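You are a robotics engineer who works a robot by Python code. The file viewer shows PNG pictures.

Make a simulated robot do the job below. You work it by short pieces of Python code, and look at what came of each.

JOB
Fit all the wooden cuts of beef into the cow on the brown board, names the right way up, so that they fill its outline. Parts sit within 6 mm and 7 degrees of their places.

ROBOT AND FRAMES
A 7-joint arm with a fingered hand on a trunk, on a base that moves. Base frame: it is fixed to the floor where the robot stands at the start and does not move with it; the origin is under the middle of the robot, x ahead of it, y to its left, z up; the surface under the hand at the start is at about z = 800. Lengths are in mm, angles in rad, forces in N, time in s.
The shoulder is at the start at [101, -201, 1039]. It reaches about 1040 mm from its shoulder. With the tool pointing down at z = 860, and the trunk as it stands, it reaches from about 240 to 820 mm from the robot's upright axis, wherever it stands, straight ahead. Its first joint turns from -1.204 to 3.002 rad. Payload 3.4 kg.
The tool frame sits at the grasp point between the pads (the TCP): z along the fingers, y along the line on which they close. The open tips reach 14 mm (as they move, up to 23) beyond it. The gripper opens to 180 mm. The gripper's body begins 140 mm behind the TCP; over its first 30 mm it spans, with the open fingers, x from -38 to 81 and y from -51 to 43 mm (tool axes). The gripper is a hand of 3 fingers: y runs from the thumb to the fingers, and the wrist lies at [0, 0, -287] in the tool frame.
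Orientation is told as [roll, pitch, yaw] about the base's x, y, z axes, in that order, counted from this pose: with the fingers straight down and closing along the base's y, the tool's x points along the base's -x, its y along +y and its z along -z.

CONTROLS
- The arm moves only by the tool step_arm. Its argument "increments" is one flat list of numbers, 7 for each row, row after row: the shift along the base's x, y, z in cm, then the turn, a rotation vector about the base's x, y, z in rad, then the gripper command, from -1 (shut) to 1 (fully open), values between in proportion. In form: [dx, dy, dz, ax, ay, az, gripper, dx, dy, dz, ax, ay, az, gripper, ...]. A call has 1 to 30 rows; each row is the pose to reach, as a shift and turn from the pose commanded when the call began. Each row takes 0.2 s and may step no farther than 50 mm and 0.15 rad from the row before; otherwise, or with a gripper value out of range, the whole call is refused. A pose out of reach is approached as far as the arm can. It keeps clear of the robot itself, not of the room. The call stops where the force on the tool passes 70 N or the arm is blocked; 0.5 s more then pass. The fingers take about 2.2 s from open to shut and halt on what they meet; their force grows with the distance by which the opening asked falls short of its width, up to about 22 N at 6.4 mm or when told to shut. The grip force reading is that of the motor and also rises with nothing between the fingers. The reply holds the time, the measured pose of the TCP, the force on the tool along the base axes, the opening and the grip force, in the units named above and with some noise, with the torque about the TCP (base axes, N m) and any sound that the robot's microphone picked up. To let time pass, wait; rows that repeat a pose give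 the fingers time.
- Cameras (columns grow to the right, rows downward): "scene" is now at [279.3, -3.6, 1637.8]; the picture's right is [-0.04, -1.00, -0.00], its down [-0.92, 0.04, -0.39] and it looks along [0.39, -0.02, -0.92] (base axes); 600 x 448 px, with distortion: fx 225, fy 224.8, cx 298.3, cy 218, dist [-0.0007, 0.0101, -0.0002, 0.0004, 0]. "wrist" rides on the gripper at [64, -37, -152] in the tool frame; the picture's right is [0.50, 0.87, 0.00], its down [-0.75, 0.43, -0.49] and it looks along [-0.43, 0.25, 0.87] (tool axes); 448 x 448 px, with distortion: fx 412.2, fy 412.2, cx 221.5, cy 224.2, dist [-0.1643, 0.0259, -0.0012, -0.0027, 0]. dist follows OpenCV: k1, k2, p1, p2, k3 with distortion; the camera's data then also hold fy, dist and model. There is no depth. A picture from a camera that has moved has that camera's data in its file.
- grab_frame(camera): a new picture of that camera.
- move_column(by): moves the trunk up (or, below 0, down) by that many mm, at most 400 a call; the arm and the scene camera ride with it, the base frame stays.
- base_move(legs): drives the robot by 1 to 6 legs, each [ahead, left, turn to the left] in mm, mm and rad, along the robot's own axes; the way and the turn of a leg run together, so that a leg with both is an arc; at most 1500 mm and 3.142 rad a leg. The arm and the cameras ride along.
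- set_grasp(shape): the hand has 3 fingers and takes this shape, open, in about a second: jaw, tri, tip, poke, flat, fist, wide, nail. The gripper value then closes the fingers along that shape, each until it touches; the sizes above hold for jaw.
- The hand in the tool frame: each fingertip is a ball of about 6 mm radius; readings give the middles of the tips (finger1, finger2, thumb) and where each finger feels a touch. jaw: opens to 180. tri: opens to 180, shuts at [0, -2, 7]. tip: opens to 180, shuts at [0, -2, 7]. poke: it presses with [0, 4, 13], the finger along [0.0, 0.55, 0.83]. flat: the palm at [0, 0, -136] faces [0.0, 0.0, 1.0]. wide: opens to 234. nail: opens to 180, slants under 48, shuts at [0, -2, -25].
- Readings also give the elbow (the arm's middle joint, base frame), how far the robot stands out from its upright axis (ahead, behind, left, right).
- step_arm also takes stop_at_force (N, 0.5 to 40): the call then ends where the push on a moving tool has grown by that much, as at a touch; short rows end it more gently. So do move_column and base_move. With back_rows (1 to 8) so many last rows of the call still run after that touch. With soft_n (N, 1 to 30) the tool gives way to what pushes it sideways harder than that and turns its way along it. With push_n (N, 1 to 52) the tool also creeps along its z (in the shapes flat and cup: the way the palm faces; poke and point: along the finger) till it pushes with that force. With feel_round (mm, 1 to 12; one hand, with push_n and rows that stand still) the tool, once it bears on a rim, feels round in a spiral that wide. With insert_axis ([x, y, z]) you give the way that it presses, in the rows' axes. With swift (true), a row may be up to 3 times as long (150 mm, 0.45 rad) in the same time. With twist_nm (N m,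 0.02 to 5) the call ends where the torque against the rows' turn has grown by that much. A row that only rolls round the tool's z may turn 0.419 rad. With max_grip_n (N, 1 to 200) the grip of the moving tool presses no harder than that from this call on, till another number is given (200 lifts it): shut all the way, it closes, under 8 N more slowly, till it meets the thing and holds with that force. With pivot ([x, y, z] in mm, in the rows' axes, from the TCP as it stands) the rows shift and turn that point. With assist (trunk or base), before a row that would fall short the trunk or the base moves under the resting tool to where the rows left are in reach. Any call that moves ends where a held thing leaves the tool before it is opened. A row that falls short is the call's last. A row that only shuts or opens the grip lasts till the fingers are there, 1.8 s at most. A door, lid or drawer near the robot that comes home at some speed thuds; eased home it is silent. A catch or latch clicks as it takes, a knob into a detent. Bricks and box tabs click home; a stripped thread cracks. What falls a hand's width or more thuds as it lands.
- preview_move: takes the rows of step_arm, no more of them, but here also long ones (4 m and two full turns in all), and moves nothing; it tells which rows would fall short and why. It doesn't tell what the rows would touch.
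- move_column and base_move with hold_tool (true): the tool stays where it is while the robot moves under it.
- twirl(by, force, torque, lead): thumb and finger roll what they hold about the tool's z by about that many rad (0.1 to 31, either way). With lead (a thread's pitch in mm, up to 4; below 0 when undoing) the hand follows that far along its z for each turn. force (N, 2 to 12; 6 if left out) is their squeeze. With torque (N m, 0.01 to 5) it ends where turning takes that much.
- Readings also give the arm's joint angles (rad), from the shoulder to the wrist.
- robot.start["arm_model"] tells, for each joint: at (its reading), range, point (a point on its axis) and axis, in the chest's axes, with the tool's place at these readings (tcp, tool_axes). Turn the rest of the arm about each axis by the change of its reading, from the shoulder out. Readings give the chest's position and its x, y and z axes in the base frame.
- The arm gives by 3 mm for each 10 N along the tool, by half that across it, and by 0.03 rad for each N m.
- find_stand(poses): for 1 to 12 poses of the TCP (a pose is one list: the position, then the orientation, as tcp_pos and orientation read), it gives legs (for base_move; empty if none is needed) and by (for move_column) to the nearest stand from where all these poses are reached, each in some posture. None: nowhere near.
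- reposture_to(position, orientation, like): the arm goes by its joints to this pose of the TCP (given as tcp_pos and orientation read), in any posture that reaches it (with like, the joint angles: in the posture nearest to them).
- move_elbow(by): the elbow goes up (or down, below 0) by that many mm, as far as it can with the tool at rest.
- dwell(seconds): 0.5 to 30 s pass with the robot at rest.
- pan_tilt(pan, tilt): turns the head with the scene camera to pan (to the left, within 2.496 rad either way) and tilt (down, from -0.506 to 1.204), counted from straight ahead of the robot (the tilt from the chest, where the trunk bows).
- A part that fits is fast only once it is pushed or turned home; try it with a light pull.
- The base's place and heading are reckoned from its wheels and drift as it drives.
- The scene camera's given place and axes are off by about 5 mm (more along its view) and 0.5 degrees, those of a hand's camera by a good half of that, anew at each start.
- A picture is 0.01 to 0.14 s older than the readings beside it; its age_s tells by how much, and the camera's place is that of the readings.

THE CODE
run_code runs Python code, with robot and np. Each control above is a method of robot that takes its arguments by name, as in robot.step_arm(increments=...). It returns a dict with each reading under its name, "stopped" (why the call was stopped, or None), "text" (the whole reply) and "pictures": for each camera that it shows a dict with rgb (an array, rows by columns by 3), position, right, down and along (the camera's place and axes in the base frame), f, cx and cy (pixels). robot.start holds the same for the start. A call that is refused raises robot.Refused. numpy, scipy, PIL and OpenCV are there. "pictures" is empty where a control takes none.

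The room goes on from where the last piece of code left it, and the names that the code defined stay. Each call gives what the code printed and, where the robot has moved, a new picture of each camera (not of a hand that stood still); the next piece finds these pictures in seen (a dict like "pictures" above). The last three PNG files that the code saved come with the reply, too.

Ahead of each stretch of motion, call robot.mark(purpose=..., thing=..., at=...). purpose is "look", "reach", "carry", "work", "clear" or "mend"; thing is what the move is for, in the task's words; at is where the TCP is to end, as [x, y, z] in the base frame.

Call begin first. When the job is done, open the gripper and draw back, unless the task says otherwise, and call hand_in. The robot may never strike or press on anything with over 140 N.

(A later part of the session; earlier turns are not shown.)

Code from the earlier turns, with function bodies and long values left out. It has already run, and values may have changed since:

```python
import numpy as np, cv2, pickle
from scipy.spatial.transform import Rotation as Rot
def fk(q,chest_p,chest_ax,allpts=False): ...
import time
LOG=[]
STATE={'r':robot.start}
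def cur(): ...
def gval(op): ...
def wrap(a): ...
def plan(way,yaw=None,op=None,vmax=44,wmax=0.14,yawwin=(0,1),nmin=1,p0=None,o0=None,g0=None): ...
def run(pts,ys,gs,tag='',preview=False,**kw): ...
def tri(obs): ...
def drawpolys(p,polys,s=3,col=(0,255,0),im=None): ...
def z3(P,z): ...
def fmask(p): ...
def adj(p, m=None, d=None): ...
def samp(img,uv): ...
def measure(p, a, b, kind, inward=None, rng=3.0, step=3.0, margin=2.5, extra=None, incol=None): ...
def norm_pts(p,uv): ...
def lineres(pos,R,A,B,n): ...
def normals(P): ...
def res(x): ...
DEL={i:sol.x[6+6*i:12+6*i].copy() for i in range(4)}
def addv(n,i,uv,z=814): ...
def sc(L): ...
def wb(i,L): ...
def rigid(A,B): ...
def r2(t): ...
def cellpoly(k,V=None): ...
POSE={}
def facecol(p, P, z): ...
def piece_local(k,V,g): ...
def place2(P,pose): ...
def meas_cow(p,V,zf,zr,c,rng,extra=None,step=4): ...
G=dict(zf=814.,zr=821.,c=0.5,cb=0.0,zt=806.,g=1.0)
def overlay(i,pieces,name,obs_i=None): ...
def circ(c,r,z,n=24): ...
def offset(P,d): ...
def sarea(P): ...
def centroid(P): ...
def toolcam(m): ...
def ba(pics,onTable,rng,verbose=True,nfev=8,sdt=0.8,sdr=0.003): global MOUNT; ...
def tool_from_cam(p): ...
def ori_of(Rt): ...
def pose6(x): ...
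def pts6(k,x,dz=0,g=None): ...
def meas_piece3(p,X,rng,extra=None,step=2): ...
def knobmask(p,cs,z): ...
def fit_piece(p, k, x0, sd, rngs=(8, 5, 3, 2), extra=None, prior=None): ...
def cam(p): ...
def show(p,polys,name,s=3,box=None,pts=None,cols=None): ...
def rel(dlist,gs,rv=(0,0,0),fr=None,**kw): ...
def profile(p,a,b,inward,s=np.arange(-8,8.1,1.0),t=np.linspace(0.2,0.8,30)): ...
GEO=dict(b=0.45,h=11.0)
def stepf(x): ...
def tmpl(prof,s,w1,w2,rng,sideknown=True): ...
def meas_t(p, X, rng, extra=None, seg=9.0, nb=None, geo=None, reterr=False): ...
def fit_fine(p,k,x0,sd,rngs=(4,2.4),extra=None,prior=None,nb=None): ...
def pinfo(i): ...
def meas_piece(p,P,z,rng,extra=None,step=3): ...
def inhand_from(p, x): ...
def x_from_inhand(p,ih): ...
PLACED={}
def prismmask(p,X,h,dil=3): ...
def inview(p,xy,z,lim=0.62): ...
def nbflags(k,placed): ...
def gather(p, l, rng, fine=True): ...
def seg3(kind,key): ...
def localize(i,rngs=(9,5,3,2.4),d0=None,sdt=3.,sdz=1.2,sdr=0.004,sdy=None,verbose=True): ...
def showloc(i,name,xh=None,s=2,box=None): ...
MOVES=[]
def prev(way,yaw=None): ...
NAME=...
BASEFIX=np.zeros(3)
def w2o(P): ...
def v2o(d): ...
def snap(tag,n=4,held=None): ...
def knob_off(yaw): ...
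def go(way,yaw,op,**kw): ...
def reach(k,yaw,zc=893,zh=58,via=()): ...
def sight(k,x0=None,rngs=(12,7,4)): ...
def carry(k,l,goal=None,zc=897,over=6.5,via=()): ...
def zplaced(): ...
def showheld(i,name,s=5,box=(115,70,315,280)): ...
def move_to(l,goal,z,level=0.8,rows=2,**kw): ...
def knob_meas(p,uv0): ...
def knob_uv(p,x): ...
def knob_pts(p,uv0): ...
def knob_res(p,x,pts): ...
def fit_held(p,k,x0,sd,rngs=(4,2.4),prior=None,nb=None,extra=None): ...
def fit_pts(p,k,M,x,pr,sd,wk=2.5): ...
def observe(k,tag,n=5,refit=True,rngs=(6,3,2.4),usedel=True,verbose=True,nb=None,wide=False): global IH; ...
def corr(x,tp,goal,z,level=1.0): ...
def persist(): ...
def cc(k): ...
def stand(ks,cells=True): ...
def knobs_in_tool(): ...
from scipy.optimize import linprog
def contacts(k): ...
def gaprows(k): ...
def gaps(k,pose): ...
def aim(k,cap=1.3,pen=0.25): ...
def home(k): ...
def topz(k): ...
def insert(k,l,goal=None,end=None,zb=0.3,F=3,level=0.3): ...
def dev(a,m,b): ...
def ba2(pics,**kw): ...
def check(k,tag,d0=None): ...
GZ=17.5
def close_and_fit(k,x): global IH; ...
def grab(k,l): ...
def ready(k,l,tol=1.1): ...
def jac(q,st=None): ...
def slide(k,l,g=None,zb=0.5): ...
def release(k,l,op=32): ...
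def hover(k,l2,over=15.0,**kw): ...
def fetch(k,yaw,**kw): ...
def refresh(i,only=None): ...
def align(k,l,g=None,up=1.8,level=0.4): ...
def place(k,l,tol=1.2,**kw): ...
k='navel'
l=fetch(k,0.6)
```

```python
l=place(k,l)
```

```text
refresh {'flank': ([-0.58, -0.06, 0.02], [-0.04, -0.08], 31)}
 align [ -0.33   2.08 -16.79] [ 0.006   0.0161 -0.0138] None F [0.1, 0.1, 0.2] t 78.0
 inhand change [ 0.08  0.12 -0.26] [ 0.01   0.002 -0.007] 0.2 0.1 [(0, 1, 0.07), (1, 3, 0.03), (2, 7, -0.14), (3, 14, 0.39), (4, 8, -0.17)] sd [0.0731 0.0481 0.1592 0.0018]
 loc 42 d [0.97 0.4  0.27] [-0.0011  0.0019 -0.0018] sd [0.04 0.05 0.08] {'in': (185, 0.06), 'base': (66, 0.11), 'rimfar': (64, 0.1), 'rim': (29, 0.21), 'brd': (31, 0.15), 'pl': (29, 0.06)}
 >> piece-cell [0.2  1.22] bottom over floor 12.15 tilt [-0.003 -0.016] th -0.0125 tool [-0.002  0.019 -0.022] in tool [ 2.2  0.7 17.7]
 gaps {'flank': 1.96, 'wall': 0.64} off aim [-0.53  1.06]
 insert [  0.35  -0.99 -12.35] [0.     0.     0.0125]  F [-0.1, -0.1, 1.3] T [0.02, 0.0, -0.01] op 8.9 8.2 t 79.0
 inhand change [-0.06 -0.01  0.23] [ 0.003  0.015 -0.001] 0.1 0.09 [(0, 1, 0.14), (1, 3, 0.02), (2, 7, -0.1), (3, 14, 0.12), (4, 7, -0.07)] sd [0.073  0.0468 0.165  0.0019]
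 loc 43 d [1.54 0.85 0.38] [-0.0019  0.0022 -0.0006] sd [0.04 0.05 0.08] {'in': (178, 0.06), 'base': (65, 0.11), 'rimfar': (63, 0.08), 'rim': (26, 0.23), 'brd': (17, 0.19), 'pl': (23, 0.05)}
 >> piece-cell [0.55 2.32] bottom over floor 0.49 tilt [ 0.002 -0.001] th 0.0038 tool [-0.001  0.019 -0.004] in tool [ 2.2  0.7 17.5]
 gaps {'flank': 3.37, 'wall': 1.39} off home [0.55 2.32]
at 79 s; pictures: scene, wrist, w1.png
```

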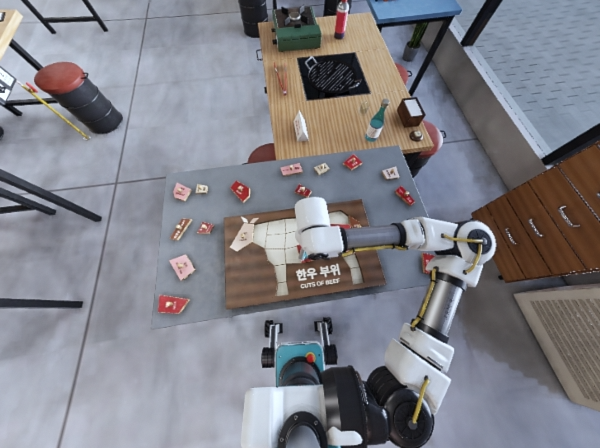

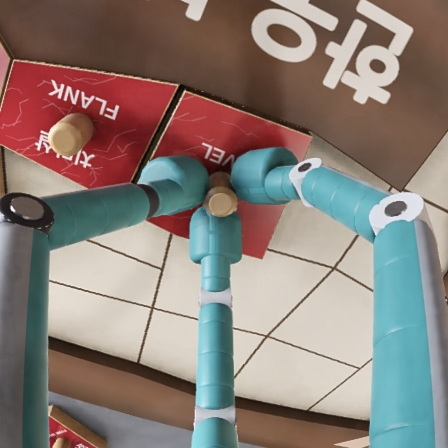

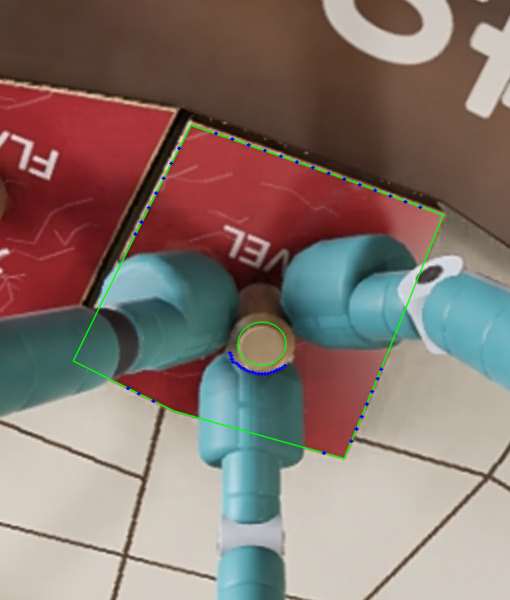

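```python
EXTRA={28:(-0.88,-0.75),36:(-0.64,-0.45),42:(-0.73,-0.16)}
for i,d,rv in MOVES[3:]:
    a,b=LOG[i],LOG[i+1]; d=d+np.r_[EXTRA.get(i,(0,0)),0]; J=jac(a['q']); dq=b['q']-a['q']
    ach=np.r_[b['tp']-a['tp'],Rot.from_matrix(b['Rt']@a['Rt'].T).as_rotvec()]; e=ach-np.r_[d,rv]; Wt=np.diag([1,1,1,300,300,300.])
    print(i,a['tag'][:11].ljust(11),'cmd',d.round(1),(rv*1000).round(0),'err',e[:3].round(1),(e[3:]*1000).round(0),'fkerr',(J@dq-np.r_[d,rv])[:3].round(1),'dq',(dq*1000).round(0),'dqerr',(np.linalg.pinv(Wt@J)@Wt@e*1000).round(0))
J=jac(LOG[43]['q']); print(J[:3].round(0)); u,s,vt=np.linalg.svd(Wt@J); print(vt[-1].round(2))
```

```text
20 tail_hover  cmd [ 4.2 -1.6 -2.6] [  1.   5. -13.] err [ 0.7 -0.2  0.8] [ 3. -5.  4.] fkerr [ 1.  -0.2  0.9] dq [ -5.  -4.  -2. -17.  -7.   2.  -5.] dqerr [ 0.  3.  2.  2. -2.  3. -6.]
21 tail_low    cmd [ -0.8   0.1 -12. ] [-0.  3. -4.] err [ 0.1 -0.6  0.3] [-0. -1. -5.] fkerr [0.7 0.4 0.3] dq [-21.   5.  -7.  10. -21.  18.   9.] dqerr [ 1.  1.  0. -0. -0. -0.  4.]
27 round_hover cmd [ 0.3  3.4 -4.3] [ 0. 17. 18.] err [ 0.8 -0.2 -0.5] [ 2.  1. -1.] fkerr [ 0.6 -0.9  0.1] dq [ -8. -12.  -3. -17.   5.  -2. -21.] dqerr [-1.  0. -0. -3. -1.  1. -3.]
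28 round_low   cmd [ -1.5  -0.6 -12.3] [-1.  0. -4.] err [2.8 1.  0.4] [ 1. -0.  4.] fkerr [2.9 2.1 0.5] dq [-21.   0.  -9.   5. -24.  16.  -1.] dqerr [ -0.  -6.  -0. -10.  -2.  -0.  -8.]
29 round_in    cmd [-3.  -1.2 -0.2] [-0. -0. -5.] err [-0.4  0.2 -0.1] [ 1.  1. -4.] fkerr [-0.3 -0.3  0.3] dq [ 0.  8.  2. 11.  3.  0. 14.] dqerr [-0.  1.  0.  1.  1.  1.  5.]
34 flank_hover cmd [ -0.6   2.  -13.9] [ 6. 15. 19.] err [0.2 1.8 0.3] [ 3.  4. -1.] fkerr [-0.1  1.5 -0.4] dq [-32.  -2.  -9.  -2. -17.  16. -22.] dqerr [-1. -3.  1. -5.  4.  2. -0.]
35 flank_low   cmd [-0.1 -2.  -0.2] [ 0.  0. -1.] err [-0.  -0.3 -0.2] [ 0. -1.  0.] fkerr [ 0.2  0.2 -0.6] dq [-2.  5.  0.  2. -2.  0. -4.] dqerr [-0.  1. -0.  1. -1.  0. -1.]
36 flank_low   cmd [ -0.5  -0.2 -12.7] [-0.  3. -1.] err [-0.9 -0.1  0.5] [-0. -4.  1.] fkerr [-0.4 -0.5  0.9] dq [-21.   6. -12.  15. -28.  12.   5.] dqerr [ 1.  2.  1.  6. -1.  1.  3.]
41 navel_hover cmd [ -0.3   2.1 -16.8] [  6.  16. -14.] err [-0.2  0.9 -1.2] [-3.  6. -6.] fkerr [-0.3  1.5  3.3] dq [ -5.  -5. -35.  -2. -12.  30.  16.] dqerr [-1. -5. -3. -5.  3. -1.  6.]
42 navel_low   cmd [ -0.4  -1.2 -12.3] [ 0.  0. 12.] err [0.8 2.3 0.5] [1. 1. 5.] fkerr [0.6 1.7 0.5] dq [-21.   0. -13.   9. -28.  10. -14.] dqerr [-0. -6.  1. -6.  0.  0. -4.]
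[[ 190.  154.   87. -325. -287.  -21.   -0.]
 [  -1. -346.  210.    1.  -17.  286.    0.]
 [ 390.   30.  355.  -85.  -63.   -0.    0.]]
[ 0.58  0.02 -0.61 -0.01  0.19  0.49 -0.12]
at 79 s; pictures: none, as the robot has not moved
```

```python
def appr(xy,a=3.,b=4.):
    st=STATE['r']; _,_,pts=fk(st['joint angles'],np.array(st['chest position']),st['chest axes'],True)
    S=r2(BASEFIX[2])@pts[1][:2]+BASEFIX[:2]; u=np.array(xy[:2])-S; u/=np.linalg.norm(u); return a*u+b*np.array([-u[1],u[0]])
def hover(k,l2,over=21.0,**kw):
    g=aim(k); print(' aim',(g[:2]-cc(k)).round(2),round(g[2],4),gaps(k,g)); h=appr(g)
    carry(k,l2,goal=g+np.r_[h,0],over=over,**kw)
    l=observe(k,k+'_hover',rngs=(10,5,3,2.4),usedel=False,wide=True); showloc(len(LOG)-1,'w.png',l['x'],s=2); print(' hover err',(l['x'][:2]-g[:2]-h).round(2),'offset',h.round(1))
    return l
def align(k,l,g=None,up=1.8,level=0.4):
    g=aim(k) if g is None else g; d,rv=corr(l['x'],l['tp'],g,min(topz(k)+up,l['x'][2]-G['hp']),level if np.linalg.norm(l['x'][3:5])>0.05 else 0); dd=v2o(d)
    ds=[dd*[.75,.75,0.35],dd] if d[2]<-5 else [dd]
    r=rel(ds,[-1]*len(ds),v2o(rv)); MOVES.append((len(LOG)-1,d,rv)); print(' align',d.round(2),rv.round(4),r['stopped'],'F',r['contact_force'],'t',r['time_s'])
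    l=observe(k,k+'_low'); print(' gaps',gaps(k,np.r_[l['x'][:2],l['x'][5]]),'off aim',(l['x'][:2]-g[:2]).round(2)); return l
l=slide(k,l,np.r_[cc(k)+[-0.1,-0.1],0],zb=0.7)
```

```text
move [-0.67 -2.45  0.21] [-0.      0.     -0.0038] None F [-0.7, 1.1, 0.9] op 8.9 8.2 t 79.6
 inhand change [0.04 0.19 0.03] [-0.001  0.001 -0.004] 0.16 0.1 [(0, 1, 0.11), (1, 3, -0.01), (2, 7, -0.16), (3, 14, 0.15), (4, 7, -0.14)] sd [0.0738 0.0479 0.1663 0.002 ]
 loc 44 d [ 1.54  1.19 -0.57] [ 0.0006  0.0021 -0.0016] sd [0.04 0.04 0.07] {'in': (183, 0.07), 'base': (64, 0.12), 'rimfar': (63, 0.07), 'rim': (26, 0.24), 'brd': (18, 0.23), 'pl': (24, 0.06)}
 >> piece-cell [ 0.24 -0.11] bottom over floor 0.5 tilt [0.002 0.   ] th -0.0057 tool [ 0.    0.02 -0.01] in tool [ 2.2  0.8 17.5]
 gaps {'flank': 0.85, 'wall': 0.62} off home [ 0.34 -0.01]
at 80 s; pictures: scene, wrist
```

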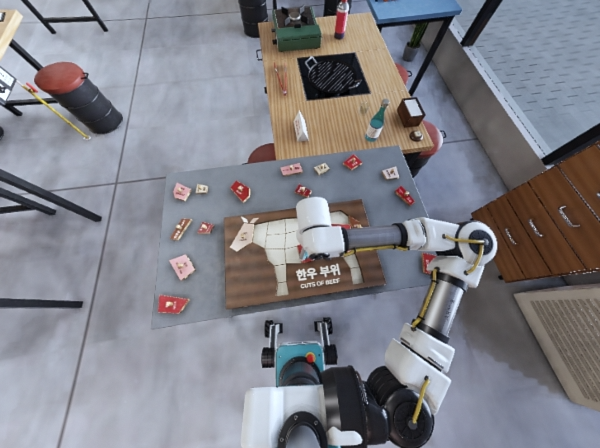

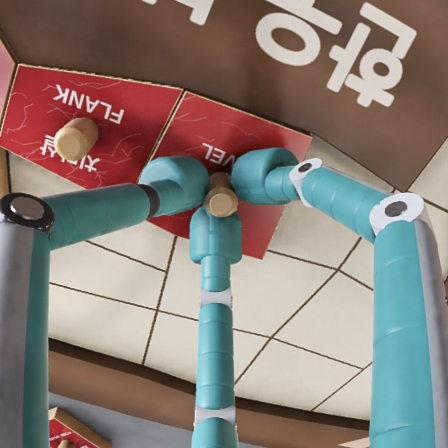

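```python
SHIFT={'shoulder':(0,-0.4),'chuck':(0,-0.4)}
def aim(k,cap=1.3,pen=0.25):
    A,b,who=gaprows(k); s=np.r_[SHIFT.get(k,(0,0)),0]
    if len(A)==0: return np.r_[cc(k),0]+s
    b=b-A@s; S=np.array([1,1,1/30.]); A=A*S; n=len(A)
    so=linprog(np.r_[np.full(6,pen),-1],A_ub=np.c_[A,-A,np.ones(n)],b_ub=b,bounds=[(0,1.5)]*6+[(None,cap)])
    d=(so.x[:3]-so.x[3:6])*S+s; return np.r_[cc(k)+d[:2],d[2]]
l=release(k,l); STATE['bias']=(1.5,-1.5)
k='shoulder'; l=fetch(k,0.0)
```

```text
release None [493.9, -48.1, 869.1] F [0.5, 0.0, 0.8] op 35.6 None t 81.8
 loc 45 d [ 1.47  1.65 -0.31] [ 0.0011  0.0005 -0.0019] sd [0.04 0.05 0.07] {'in': (218, 0.06), 'base': (72, 0.12), 'rimfar': (72, 0.08), 'rim': (23, 0.07), 'brd': (40, 0.16), 'pl': (38, 0.07)}
 == placed navel [ 0.27 -0.18] -0.0054 0.12 [(0, 4, 0.0), (1, 3, 0.03), (2, 5, -0.13), (3, 11, 0.07), (4, 5, -0.18)] free fit z 1.37 tilt [-0.004  0.018] {'flank': 0.79, 'wall': 0.65}
 go 13 rows None [432.5, -492.6, 864.4] [0.002, 0.003, -0.001] q [1.946, 1.67, -1.302, 2.215, 1.785, -1.869, -0.995] F [-0.1, -0.1, 0.3] op 41.2 t 84.9
 sight 46 shoulder [ 433.116 -492.551  812.693   -0.       0.       1.36 ] vs [ 433.15 -492.48    1.36] 0.02 [(0, 8, 0.02), (1, 7, -0.01), (2, 10, 0.01), (3, 7, 0.0)]
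 grab None [430.5, -495.8, 827.6] op 11.8 grip 8.1 F [0.0, 0.4, 0.0] [[9.3, 5.6, 6.5], [-11.3, 5.3, 6.4], [0.2, -10.3, 6.2]] t 87.7
 gripped 47 knob in tool [-1.88  1.23 16.42] moved [-0.035 -1.014  1.735 -0.019  0.003 -0.056] 0.03 0.13 [(0, 4, 0.14), (1, 6, -0.02), (2, 9, -0.02), (3, 7, -0.01)]
 aim [ 0.  -0.4] 0.0 {}
 go 17 rows None [538.9, 78.3, 878.8] [-0.003, -0.006, -1.302] q [2.126, 0.286, -1.522, 1.915, 1.869, -1.607, 1.37] F [-0.2, -0.2, -0.4] op 10.0 t 91.7
 inhand change [ 0.75 -0.29 -0.37] [ 0.005  0.013 -0.058] 0.04 0.17 [(0, 5, -0.01), (1, 6, 0.02), (2, 10, -0.02), (3, 6, -0.02)] sd [0.0753 0.063  0.1625 0.0023]
 loc 48 d [ 2.04  2.39 -1.04] [ 0.0002  0.0004 -0.0002] sd [0.05 0.04 0.08] {'in': (175, 0.07), 'base': (114, 0.16), 'rimfar': (95, 0.19), 'rim': (44, 0.33), 'brd': (33, 0.16), 'pl': (44, 0.29)}
 >> piece-cell [2.89 6.77] bottom over floor 33.75 tilt [-0.004  0.034] th -0.053 tool [-0.003 -0.005 -1.302] in tool [-2.4  1.9 16.8]
 hover err [2.48 2.19] offset [0.4 5. ]
at 92 s; pictures: scene, wrist, b.png, a.png, w.png
```

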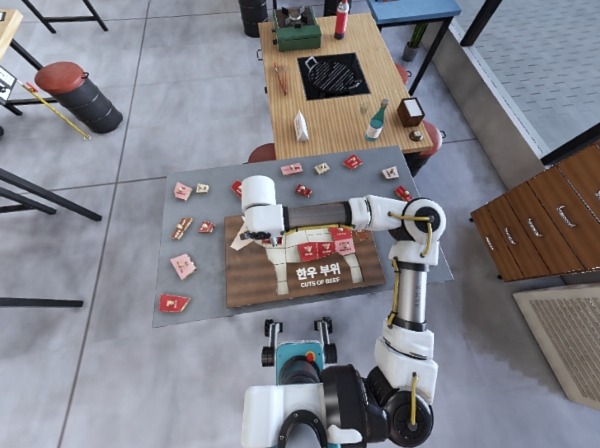

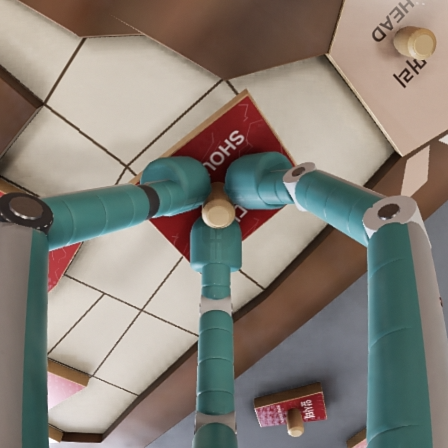

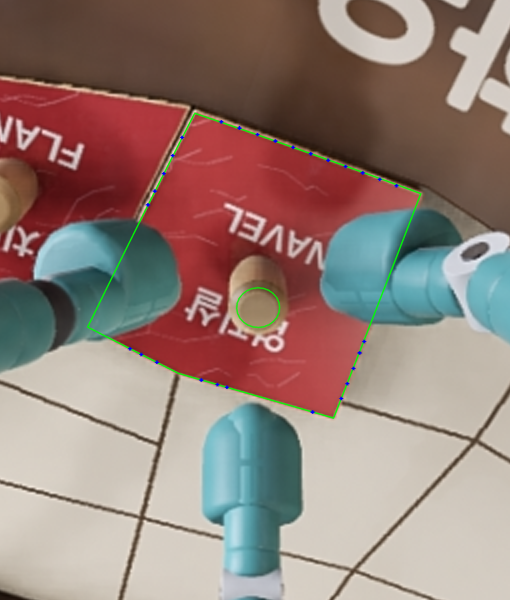

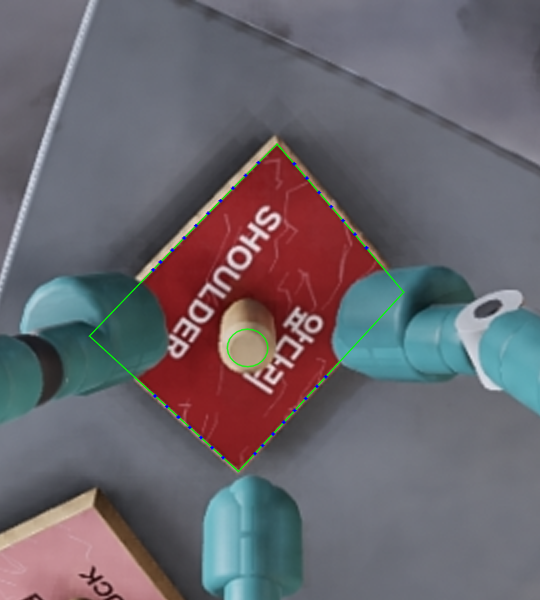

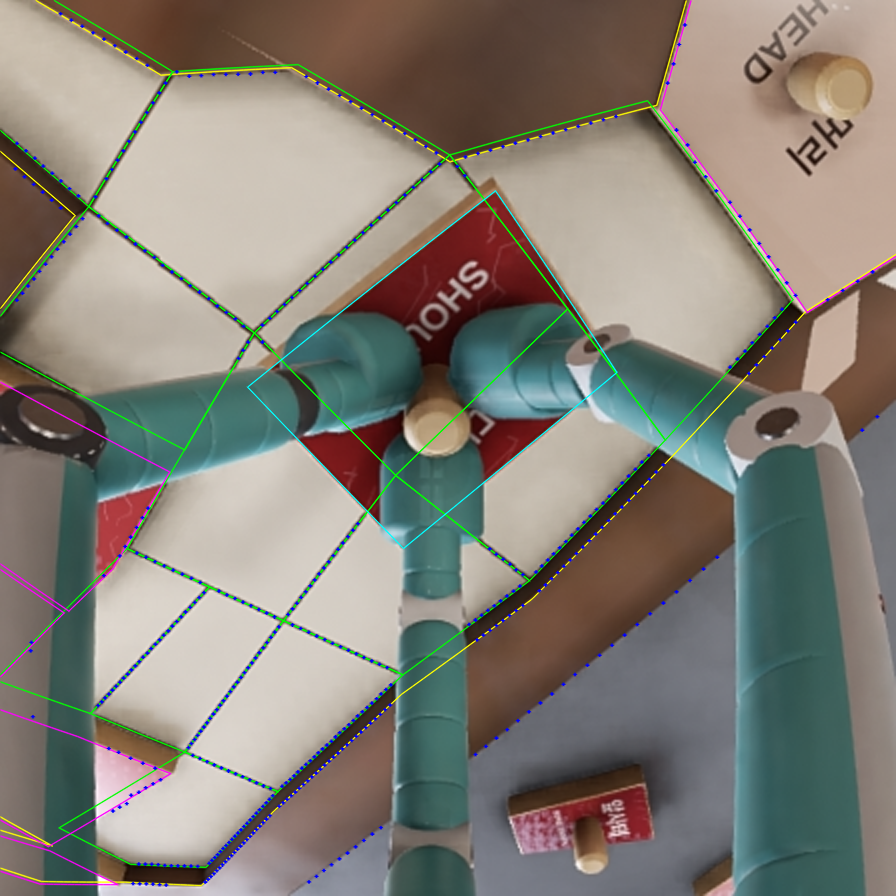

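```python
l=place(k,l)
```

```text
refresh {'head': ([0.31, -1.25, 0.11], [0.06, 0.09], 18)}
 align [ -2.6   -7.23 -22.23] [ 0.    -0.     0.053] None F [-0.4, -0.5, -0.4] t 92.6
 inhand change [-0.4   0.39  0.36] [ 0.002 -0.009  0.015] 0.08 0.07 [(0, 5, -0.01), (1, 7, 0.01), (2, 10, 0.04), (3, 7, -0.03)] sd [0.0775 0.0612 0.1605 0.0025]
 loc 49 d [ 1.65  1.58 -0.23] [-0.0002  0.002  -0.0012] sd [0.04 0.04 0.07] {'in': (160, 0.08), 'base': (95, 0.14), 'rimfar': (77, 0.11), 'rim': (36, 0.6), 'brd': (28, 0.13), 'pl': (30, 0.54)}
 >> piece-cell [0.66 2.13] bottom over floor 13.35 tilt [-0.001  0.025] th 0.0118 tool [-0.002 -0.002 -1.252] in tool [-1.9  1.6 16.4]
 gaps {} off aim [0.66 2.53]
 align [-0.35 -2.5  -1.84] [ 0.     -0.     -0.0118] None F [-1.2, 0.4, -1.7] t 93.1
 inhand change [ 0.11 -0.11 -0.21] [-0.001 -0.001  0.004] 0.03 0.08 [(0, 5, 0.01), (1, 7, -0.0), (2, 10, 0.04), (3, 7, -0.0)] sd [0.0759 0.0579 0.1579 0.0023]
 loc 50 d [1.83 1.48 0.21] [-0.0009  0.0018  0.001 ] sd [0.03 0.03 0.07] {'in': (162, 0.08), 'base': (99, 0.12), 'rimfar': (74, 0.1), 'rim': (35, 0.49), 'brd': (26, 0.14), 'pl': (33, 0.4)}
 >> piece-cell [ 0.55 -1.14] bottom over floor 11.96 tilt [-0.     0.023] th 0.0087 tool [-0.002 -0.001 -1.259] in tool [-2.   1.7 16.6]
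 gaps {} off aim [ 0.55 -0.74]
 insert [ -0.27   0.76 -12.16] [ 0.     -0.     -0.0087]  F [-0.4, -0.2, -0.1] T [-0.01, -0.01, -0.03] op 9.9 8.2 t 94.1
 inhand change [ 0.19 -0.12 -0.1 ] [ 0.003 -0.019  0.002] 0.03 0.12 [(0, 5, -0.0), (1, 7, 0.01), (2, 10, 0.05), (3, 7, -0.02)] sd [0.0734 0.058  0.154  0.0023]
 loc 51 d [ 1.2   2.12 -0.41] [ 0.001   0.0024 -0.0013] sd [0.03 0.04 0.07] {'in': (151, 0.09), 'base': (76, 0.09), 'rimfar': (63, 0.12), 'rim': (32, 0.61), 'brd': (21, 0.17), 'pl': (26, 0.58)}
 >> piece-cell [-0.3   0.22] bottom over floor 0.25 tilt [0.004 0.007] th 0.0002 tool [-0.003  0.001 -1.269] in tool [-2.2  1.8 16.7]
 gaps {} off home [-0.3   0.62]
at 94 s; pictures: scene, wrist, w1.png
```

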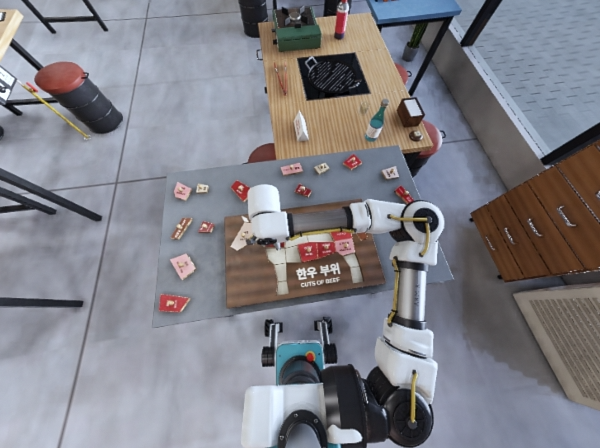

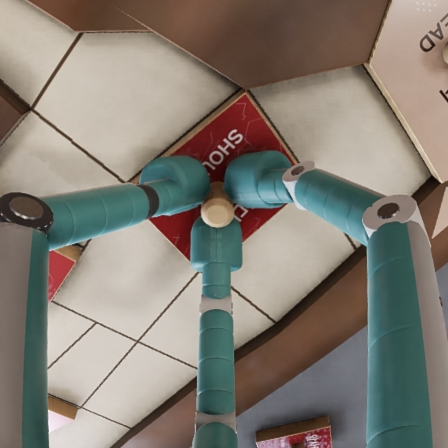

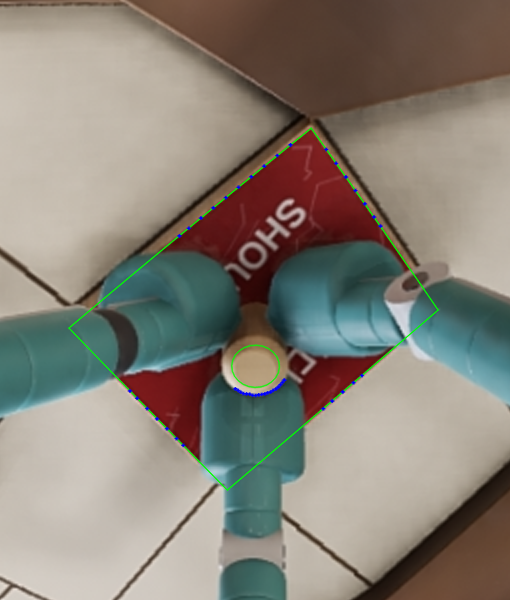

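```python
def carry(k,l,goal=None,zc=897,over=6.5,via=(),h=(0,0)):
    goal=np.r_[cc(k),0] if goal is None else goal
    x,tp=l['x'],l['tp']; p0,o0=cur(); dy=wrap(goal[2]-x[5]); dy=STATE.pop('dy',dy)
    t=w2o(np.r_[goal[:2]+r2(dy)@(tp-x[:3])[:2]-np.array(STATE.get('bias',(0,0))),zplaced()+over+G['hp']+tp[2]-x[2]])
    robot.mark(purpose='carry',thing=NAME[k]+' cut',at=[float(t[0]),float(t[1]),float(zplaced()+GZ)])
    pts,ys,gs=plan([np.r_[p0[:2],zc]]+list(via)+[np.r_[t[:2]+v2o(np.r_[h,0])[:2],zc+6],t+np.r_[v2o(np.r_[h,0])[:2],10]],yaw=o0[2]+dy,op=0,yawwin=(0.1,0.95))
    pts=np.r_[pts,[t]]; ys=np.r_[ys,ys[-1]]; gs=gs+[-1]
    return execute(pts,ys,gs)
def execute(pts,ys,gs):
    p0,o0=cur(); n=len(pts)
    if n>30 or abs(ys[-1]-o0[2])>3.1:
        h=n//2; execute(pts[:h],ys[:h],gs[:h]); p1,o1=cur(); return execute(pts[h:],ys[h:]-2*np.pi*np.round((ys[h-1]-o1[2])/(2*np.pi)),gs[h:])
    t=run(pts,ys,gs,preview=True)['text']
    if not t.startswith('every row'): raise RuntimeError(t)
    r=run(pts,ys,gs)
    print(' go',n,'rows',r['stopped'],r['tcp_pos'],r['orientation'],'q',r['joint angles'],'F',r['contact_force'],'op',r['opening'],'t',r['time_s'])
    if r['stopped']: raise RuntimeError(r['text'])
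    return r
def hover(k,l2,over=19.0,**kw):
    g=aim(k); print(' aim',(g[:2]-cc(k)).round(2),round(g[2],4),gaps(k,g)); h=appr(g,2,2.5)
    carry(k,l2,goal=g+np.r_[h,0],over=over,h=appr(g,2.5,3.5),**kw)
    l=observe(k,k+'_hover',rngs=(10,5,3,2.4),usedel=False,wide=True); showloc(len(LOG)-1,'w.png',l['x'],s=2); print(' hover err',(l['x'][:2]-g[:2]-h).round(2),'offset',h.round(1))
    return l
l=release(k,l); STATE['bias']=(2.5,1.5)
k='chuck'; l=fetch(k,-1.27)
```

```text
release None [534.8, 71.8, 865.4] F [0.4, 0.6, -0.8] op 35.7 None t 96.5
 loc 52 d [1.44 2.39 0.12] [-0.0004  0.0016 -0.0005] sd [0.04 0.04 0.08] {'in': (157, 0.07), 'base': (104, 0.13), 'rimfar': (82, 0.11), 'rim': (37, 0.76), 'brd': (29, 0.14), 'pl': (50, 0.42)}
 == placed shoulder [-0.22  0.02] -0.0005 0.05 [(0, 6, 0.08), (1, 6, -0.01), (2, 9, 0.05), (3, 5, -0.03)] free fit z -0.16 tilt [-0.004  0.005] {}
 go 15 rows None [553.2, -491.9, 866.2] [0.004, -0.005, -1.276] q [2.054, 1.381, -1.499, 1.895, 1.688, -1.822, 0.232] F [0.2, 1.0, -0.2] op 41.6 t 100.0
 sight 53 chuck [ 547.595 -492.796  813.937    0.001    0.001   -0.602] vs [ 548.59 -490.82   -0.61] 0.06 [(0, 11, 0.04), (1, 3, 0.05), (2, 13, 0.03), (3, 3, -0.06)]
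 grab None [548.0, -491.0, 830.1] op 10.3 grip 5.5 F [-0.1, 0.1, -0.4] [[9.4, 6.3, 6.7], [-8.7, 5.7, 6.7], [0.2, -9.8, 6.9]] t 102.6
 gripped 54 knob in tool [-1.41  1.14 18.1 ] moved [ 2.874 -0.69  -1.154 -0.012 -0.011  0.012] 0.14 0.15 [(0, 7, -0.1), (1, 6, -0.11), (2, 18, 0.17), (3, 4, -0.05)]
 aim [-0.33 -0.4 ] 0.0 {'shoulder': 0.95, 'wall': 0.95}
 go 17 rows None [593.9, 65.9, 877.7] [0.0, 0.001, -0.685] q [2.1, 0.283, -1.511, 1.775, 1.827, -1.648, 0.621] F [0.2, -0.3, -1.3] op 9.7 t 106.5
 inhand change [ 0.61  0.05 -0.3 ] [-0.011 -0.    -0.014] 0.2 0.15 [(0, 7, 0.17), (1, 6, -0.08), (2, 18, 0.2), (3, 4, -0.15)] sd [0.0969 0.0389 0.1787 0.0017]
 loc 55 d [ 1.91  2.1  -0.47] [-0.0039  0.001  -0.0021] sd [0.07 0.06 0.1 ] {'in': (54, 0.05), 'base': (6, 0.07), 'rimfar': (21, 0.18), 'brd': (31, 0.09), 'top': (1, 2.11), 'pl': (54, 0.1)}
 >> piece-cell [-0.16  1.05] bottom over floor 30.43 tilt [-0.015 -0.005] th -0.0167 tool [-0.001 -0.001 -0.686] in tool [-1.9  1.6 18.4]
 hover err [-0.38 -1.7 ] offset [0.6 3.2]
at 107 s; pictures: scene, wrist, b.png, a.png, w.png
```

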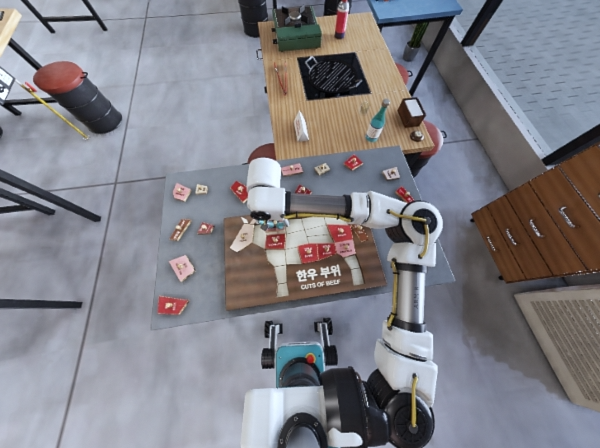

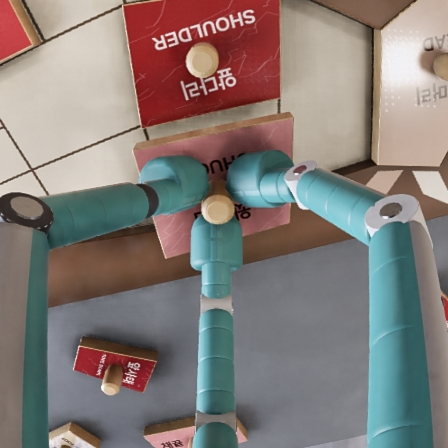

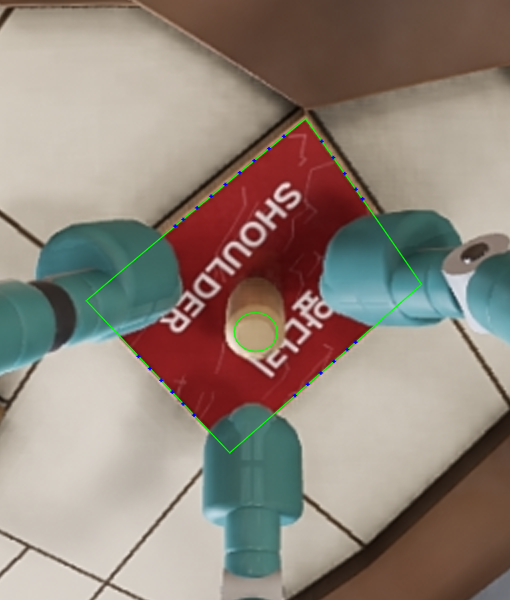

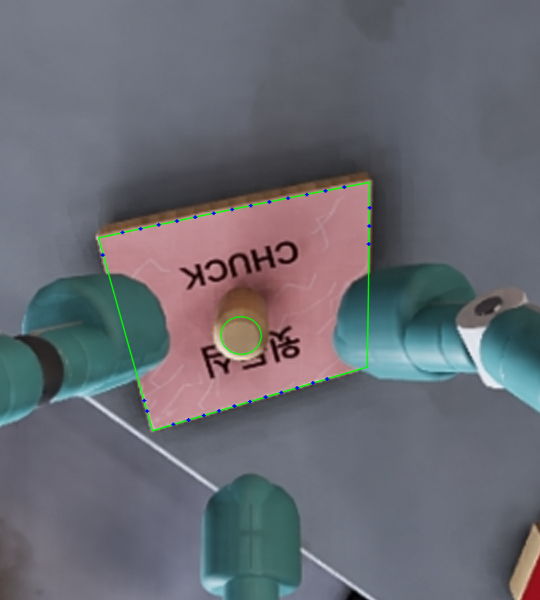

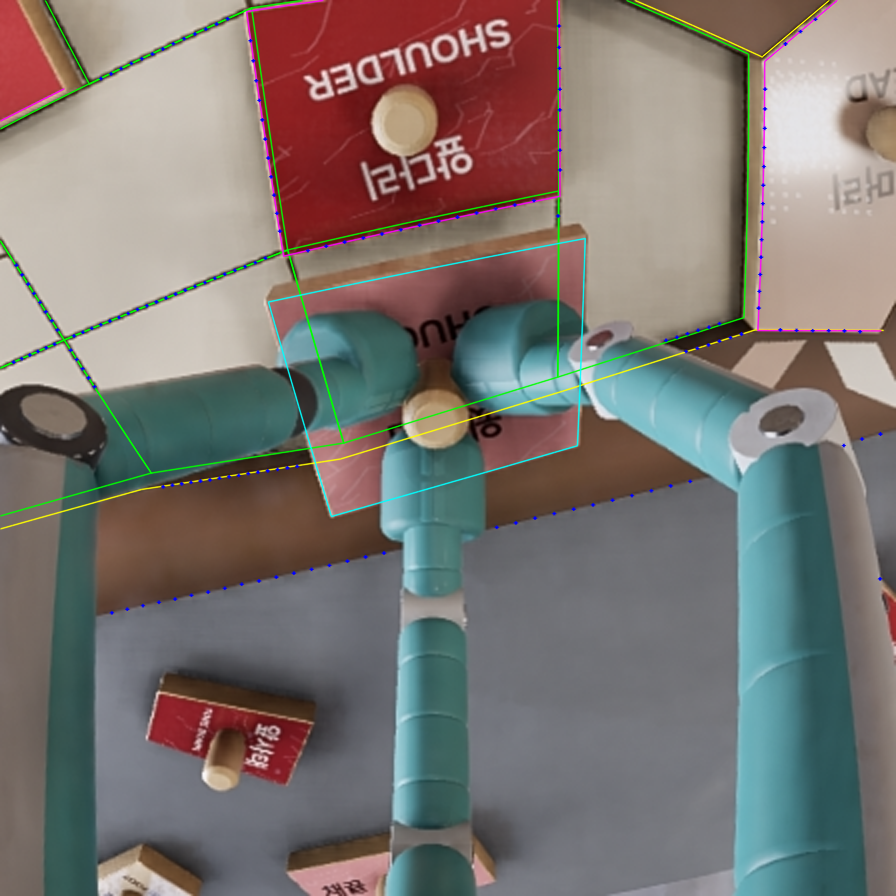

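```python
l=place(k,l,tol=0.9)
```

```text
refresh {'shoulder': ([-0.31, 0.01, 0.24], [-0.09, -0.01], 32)}
 align [ -0.25  -1.32 -16.9 ] [0.     0.     0.0167] None F [0.2, -0.3, -1.4] t 107.5
 inhand change [-0.37 -0.04  0.62] [0.002 0.001 0.001] 0.13 0.15 [(0, 7, 0.01), (1, 6, -0.05), (2, 18, 0.07), (3, 4, -0.08)] sd [0.0912 0.0374 0.169  0.0017]
 loc 56 d [2.34 2.04 0.47] [-0.0019  0.0025 -0.0008] sd [0.05 0.04 0.09] {'in': (43, 0.07), 'base': (14, 0.13), 'rimfar': (23, 0.18), 'brd': (31, 0.08), 'pl': (41, 0.09)}
 >> piece-cell [-1.45  0.68] bottom over floor 16.03 tilt [-0.012 -0.002] th 0.0009 tool [-0.001  0.002 -0.67 ] in tool [-1.6  1.3 17.8]
 gaps {'shoulder': -0.07, 'wall': 1.84} off aim [-1.11  1.08]
 align [ 1.08 -0.94 -2.5 ] [ 0.      0.     -0.0009] None F [-0.6, -0.2, -0.6] t 108.1
 inhand change [ 0.08 -0.13 -0.04] [ 0.002 -0.001 -0.011] 0.12 0.12 [(0, 7, 0.03), (1, 6, -0.06), (2, 18, 0.15), (3, 4, -0.09)] sd [0.0915 0.0372 0.1695 0.0016]
 loc 57 d [1.34 1.61 1.56] [-0.0023  0.0025 -0.0017] sd [0.05 0.04 0.09] {'in': (43, 0.06), 'base': (19, 0.11), 'rimfar': (24, 0.17), 'brd': (31, 0.09), 'top': (2, 2.14), 'pl': (40, 0.08)}
 >> piece-cell [-0.21 -0.11] bottom over floor 13.55 tilt [-0.01  -0.004] th -0.01 tool [-0.     0.001 -0.669] in tool [-1.7  1.3 17.8]
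 gaps {'shoulder': 0.79, 'wall': 0.52} off aim [0.13 0.29]
 insert [ -0.18  -0.19 -13.75] [0.   0.   0.01]  F [-0.4, -0.7, -0.1] T [0.0, -0.02, 0.01] op 9.7 5.0 t 109.2
 inhand change [ 0.1   0.02 -0.14] [0.005 0.004 0.   ] 0.15 0.2 [(0, 7, 0.13), (1, 6, -0.07), (2, 18, 0.28), (3, 4, -0.17)] sd [0.0962 0.0375 0.1764 0.0017]
 loc 58 d [0.75 2.58 1.31] [-0.0016  0.0022 -0.0006] sd [0.04 0.04 0.09] {'in': (35, 0.06), 'base': (22, 0.09), 'rimfar': (24, 0.14), 'brd': (28, 0.1), 'pl': (37, 0.13)}
 >> piece-cell [0.06 0.42] bottom over floor -0.44 tilt [-0.004  0.002] th -0.0006 tool [-0.001  0.004 -0.66 ] in tool [-1.8  1.3 18. ]
 gaps {'shoulder': 1.37, 'wall': 0.41} off home [0.06 0.82]
at 109 s; pictures: scene, wrist, w1.png
```

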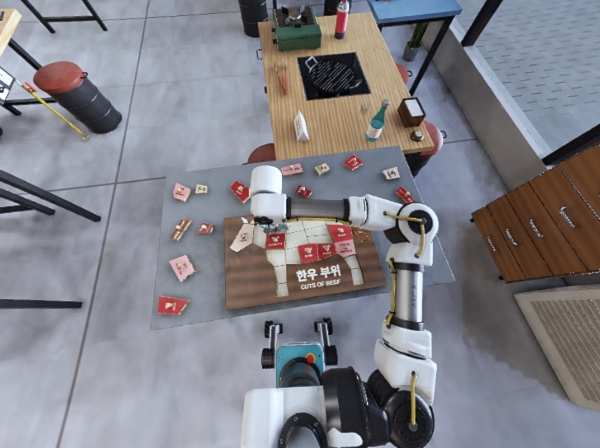

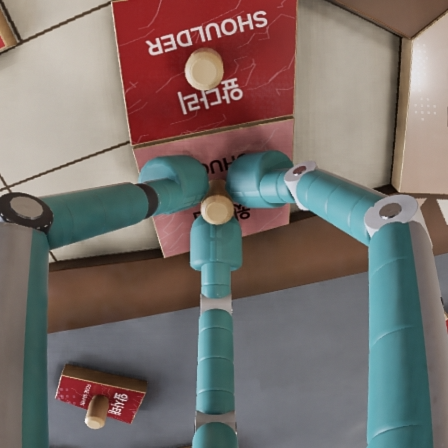

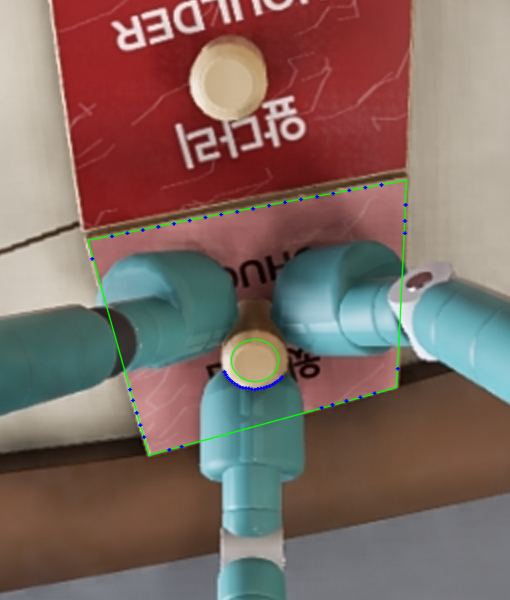

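```python
l=slide(k,l,np.r_[cc(k)+[0.0,-0.5],0],zb=-0.2)
l=release(k,l)
for j in range(len(LOG)): LOG[j]['stale']=('knuckle',) if j<30 else ()
BAP=[0,1,2,3,7,10,13,17,23,24,31,32,38,39,41,45,46,48,52,53,55,len(LOG)-1]
t=time.time(); D=ba2(BAP,sdt=1.5); print(time.time()-t)
```

```text
move [-0.03 -0.88  0.24] [ 0.     -0.      0.0006] None F [-0.6, 0.5, 0.7] op 9.5 5.4 t 109.7
 inhand change [0.04 0.1  0.04] [ 0.     0.001 -0.   ] 0.16 0.14 [(0, 7, 0.11), (1, 6, -0.11), (2, 18, 0.27), (3, 4, -0.17)] sd [0.095  0.0369 0.1743 0.0017]
 loc 59 d [1.58 1.46 0.87] [-0.0017  0.0006 -0.0018] sd [0.04 0.05 0.09] {'in': (35, 0.08), 'base': (21, 0.07), 'rimfar': (24, 0.13), 'brd': (29, 0.12), 'top': (1, 0.09), 'pl': (36, 0.16)}
 >> piece-cell [ 0.05 -0.08] bottom over floor -0.39 tilt [-0.003  0.002] th -0.0006 tool [ 0.     0.004 -0.66 ] in tool [-1.8  1.4 17.9]
 gaps {'shoulder': 1.34, 'wall': 0.5} off home [0.05 0.42]
 release None [593.5, 65.5, 867.7] F [0.3, 0.7, 0.0] op 35.9 None t 112.0
 loc 60 d [ 1.62  4.19 -1.07] [-0.0037  0.0031 -0.002 ] sd [0.05 0.05 0.1 ] {'in': (47, 0.05), 'rimfar': (34, 0.1), 'base': (31, 0.07), 'brd': (35, 0.13), 'pl': (40, 0.07)}
 == placed chuck [-1.29 -0.3 ] 0.001 0.14 [(0, 12, -0.09), (1, 4, -0.03), (2, 13, -0.14), (3, 1, -0.11)] free fit z 0.83 tilt [-0.004  0.006] {'shoulder': 0.04, 'wall': 1.84}
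BA n 8229 {np.str_('base'): 0.14, np.str_('brd'): 0.14, np.str_('in'): 0.05, np.str_('pl'): 0.11, np.str_('rim'): 0.12, np.str_('rimfar'): 0.13, np.str_('top'): 0.09} mount [ 2.3494 -1.505  -6.1657  0.0029  0.0043  0.0049] [0.3087 0.2993 0.3125 0.0007 0.0008 0.001 ]
{'zf': 818.12, 'zr': 827.82, 'c': -0.03, 'cb': -0.51, 'zt': 813.28, 'g': 1.17, 'cf': 0.05, 'hp': 12.07} [0.4  0.4  0.04 0.04 0.41 0.02 0.07 0.06]
moved verts {'A0': 0.5, 'E1': 2.62, 'E2': 0.34, 'T1': 0.33, 'E3': 0.34, 'E7': 0.38, 'L1': 0.41, 'L2': 0.53, 'Q4': 0.53, 'Q3': 0.49}
placed {'head': [0.07, -1.11, -0.14], 'knuckle': [0.38, -0.03, 0.91], 'tail': [0.16, -0.1, 0.14], 'round': [-0.92, 0.11, 0.76], 'flank': [-0.66, 0.13, -0.06], 'navel': [0.18, -0.27, -0.94], 'shoulder': [-0.28, 0.08, 0.14], 'chuck': [-1.2, -0.38, -0.28]}
16.972572803497314
at 112 s; pictures: scene, wrist, b.png
```

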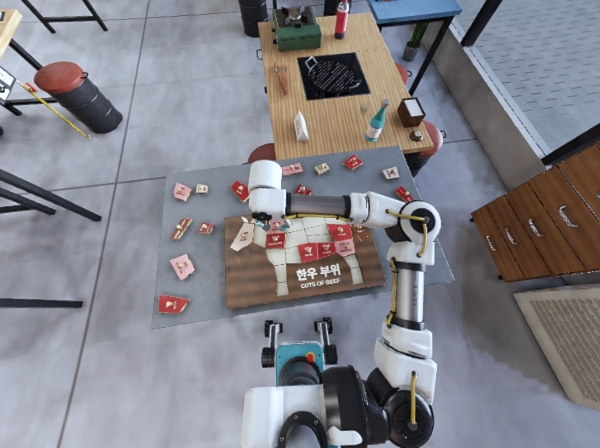

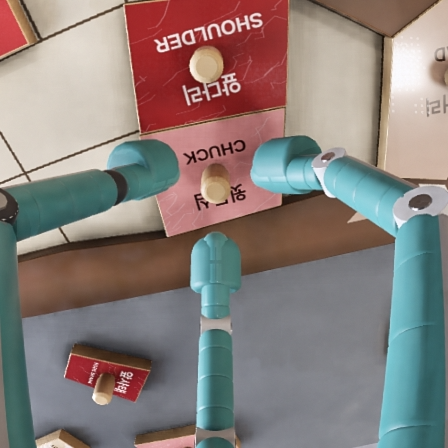

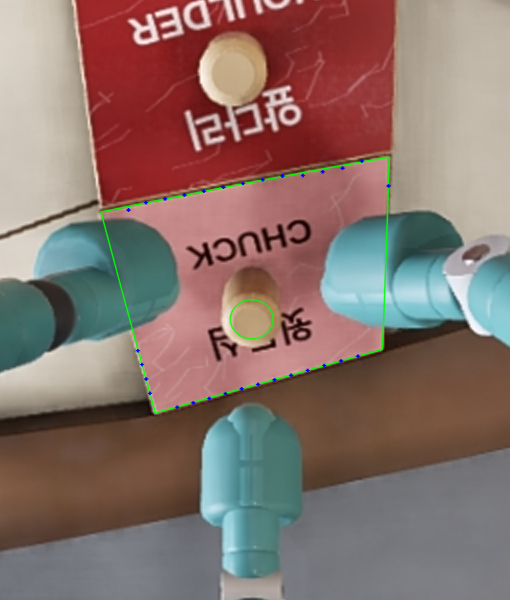

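```python
def prefit(k,i,rngs=(14,8,5),dth=(0,),save_=None):
    l=LOG[i]; p=adj(l,None,DEL.get(i)); p['fm']=fmask(l); res=[]
    for a in dth:
        x0=[*POSE[k][:2],G['zt'],0,0,POSE[k][2]+a]
        x,info=fit_piece(p,k,x0,[8,8,.1,.001,.001,.2],rngs=rngs); x,info=fit_fine(p,k,x,[5,5,.1,.001,.001,.1]); res.append(x); print(' prefit',k,i,x.round(3),info['med'],info['edges'])
    return res
x=prefit('fshank',60)[0]; POSE['fshank']=np.r_[x[:2],x[5]]
k='fshank'; reach(k,-0.66,zc=885,zh=54); l=sight(k)
```

```text
prefit fshank 60 [757.727 -42.506 813.251  -0.      0.001   0.936] 0.14 [(0, 7, 0.07), (1, 5, 0.21), (2, 4, 0.03), (3, 10, 0.18)]
 go 7 rows None [758.7, -43.6, 869.7] [-0.005, 0.001, -0.656] q [2.021, 0.271, -1.536, 1.225, 1.7, -1.71, 0.052] F [-0.2, -0.3, 0.7] op 41.4 t 113.9
 sight 61 fshank [757.304 -42.884 812.955   0.001   0.001   0.945] vs [757.73 -42.51   0.94] 0.1 [(0, 2, -0.06), (1, 6, 0.1), (2, 2, -0.09), (3, 10, 0.12)]
at 114 s; pictures: scene, wrist, a.png
```

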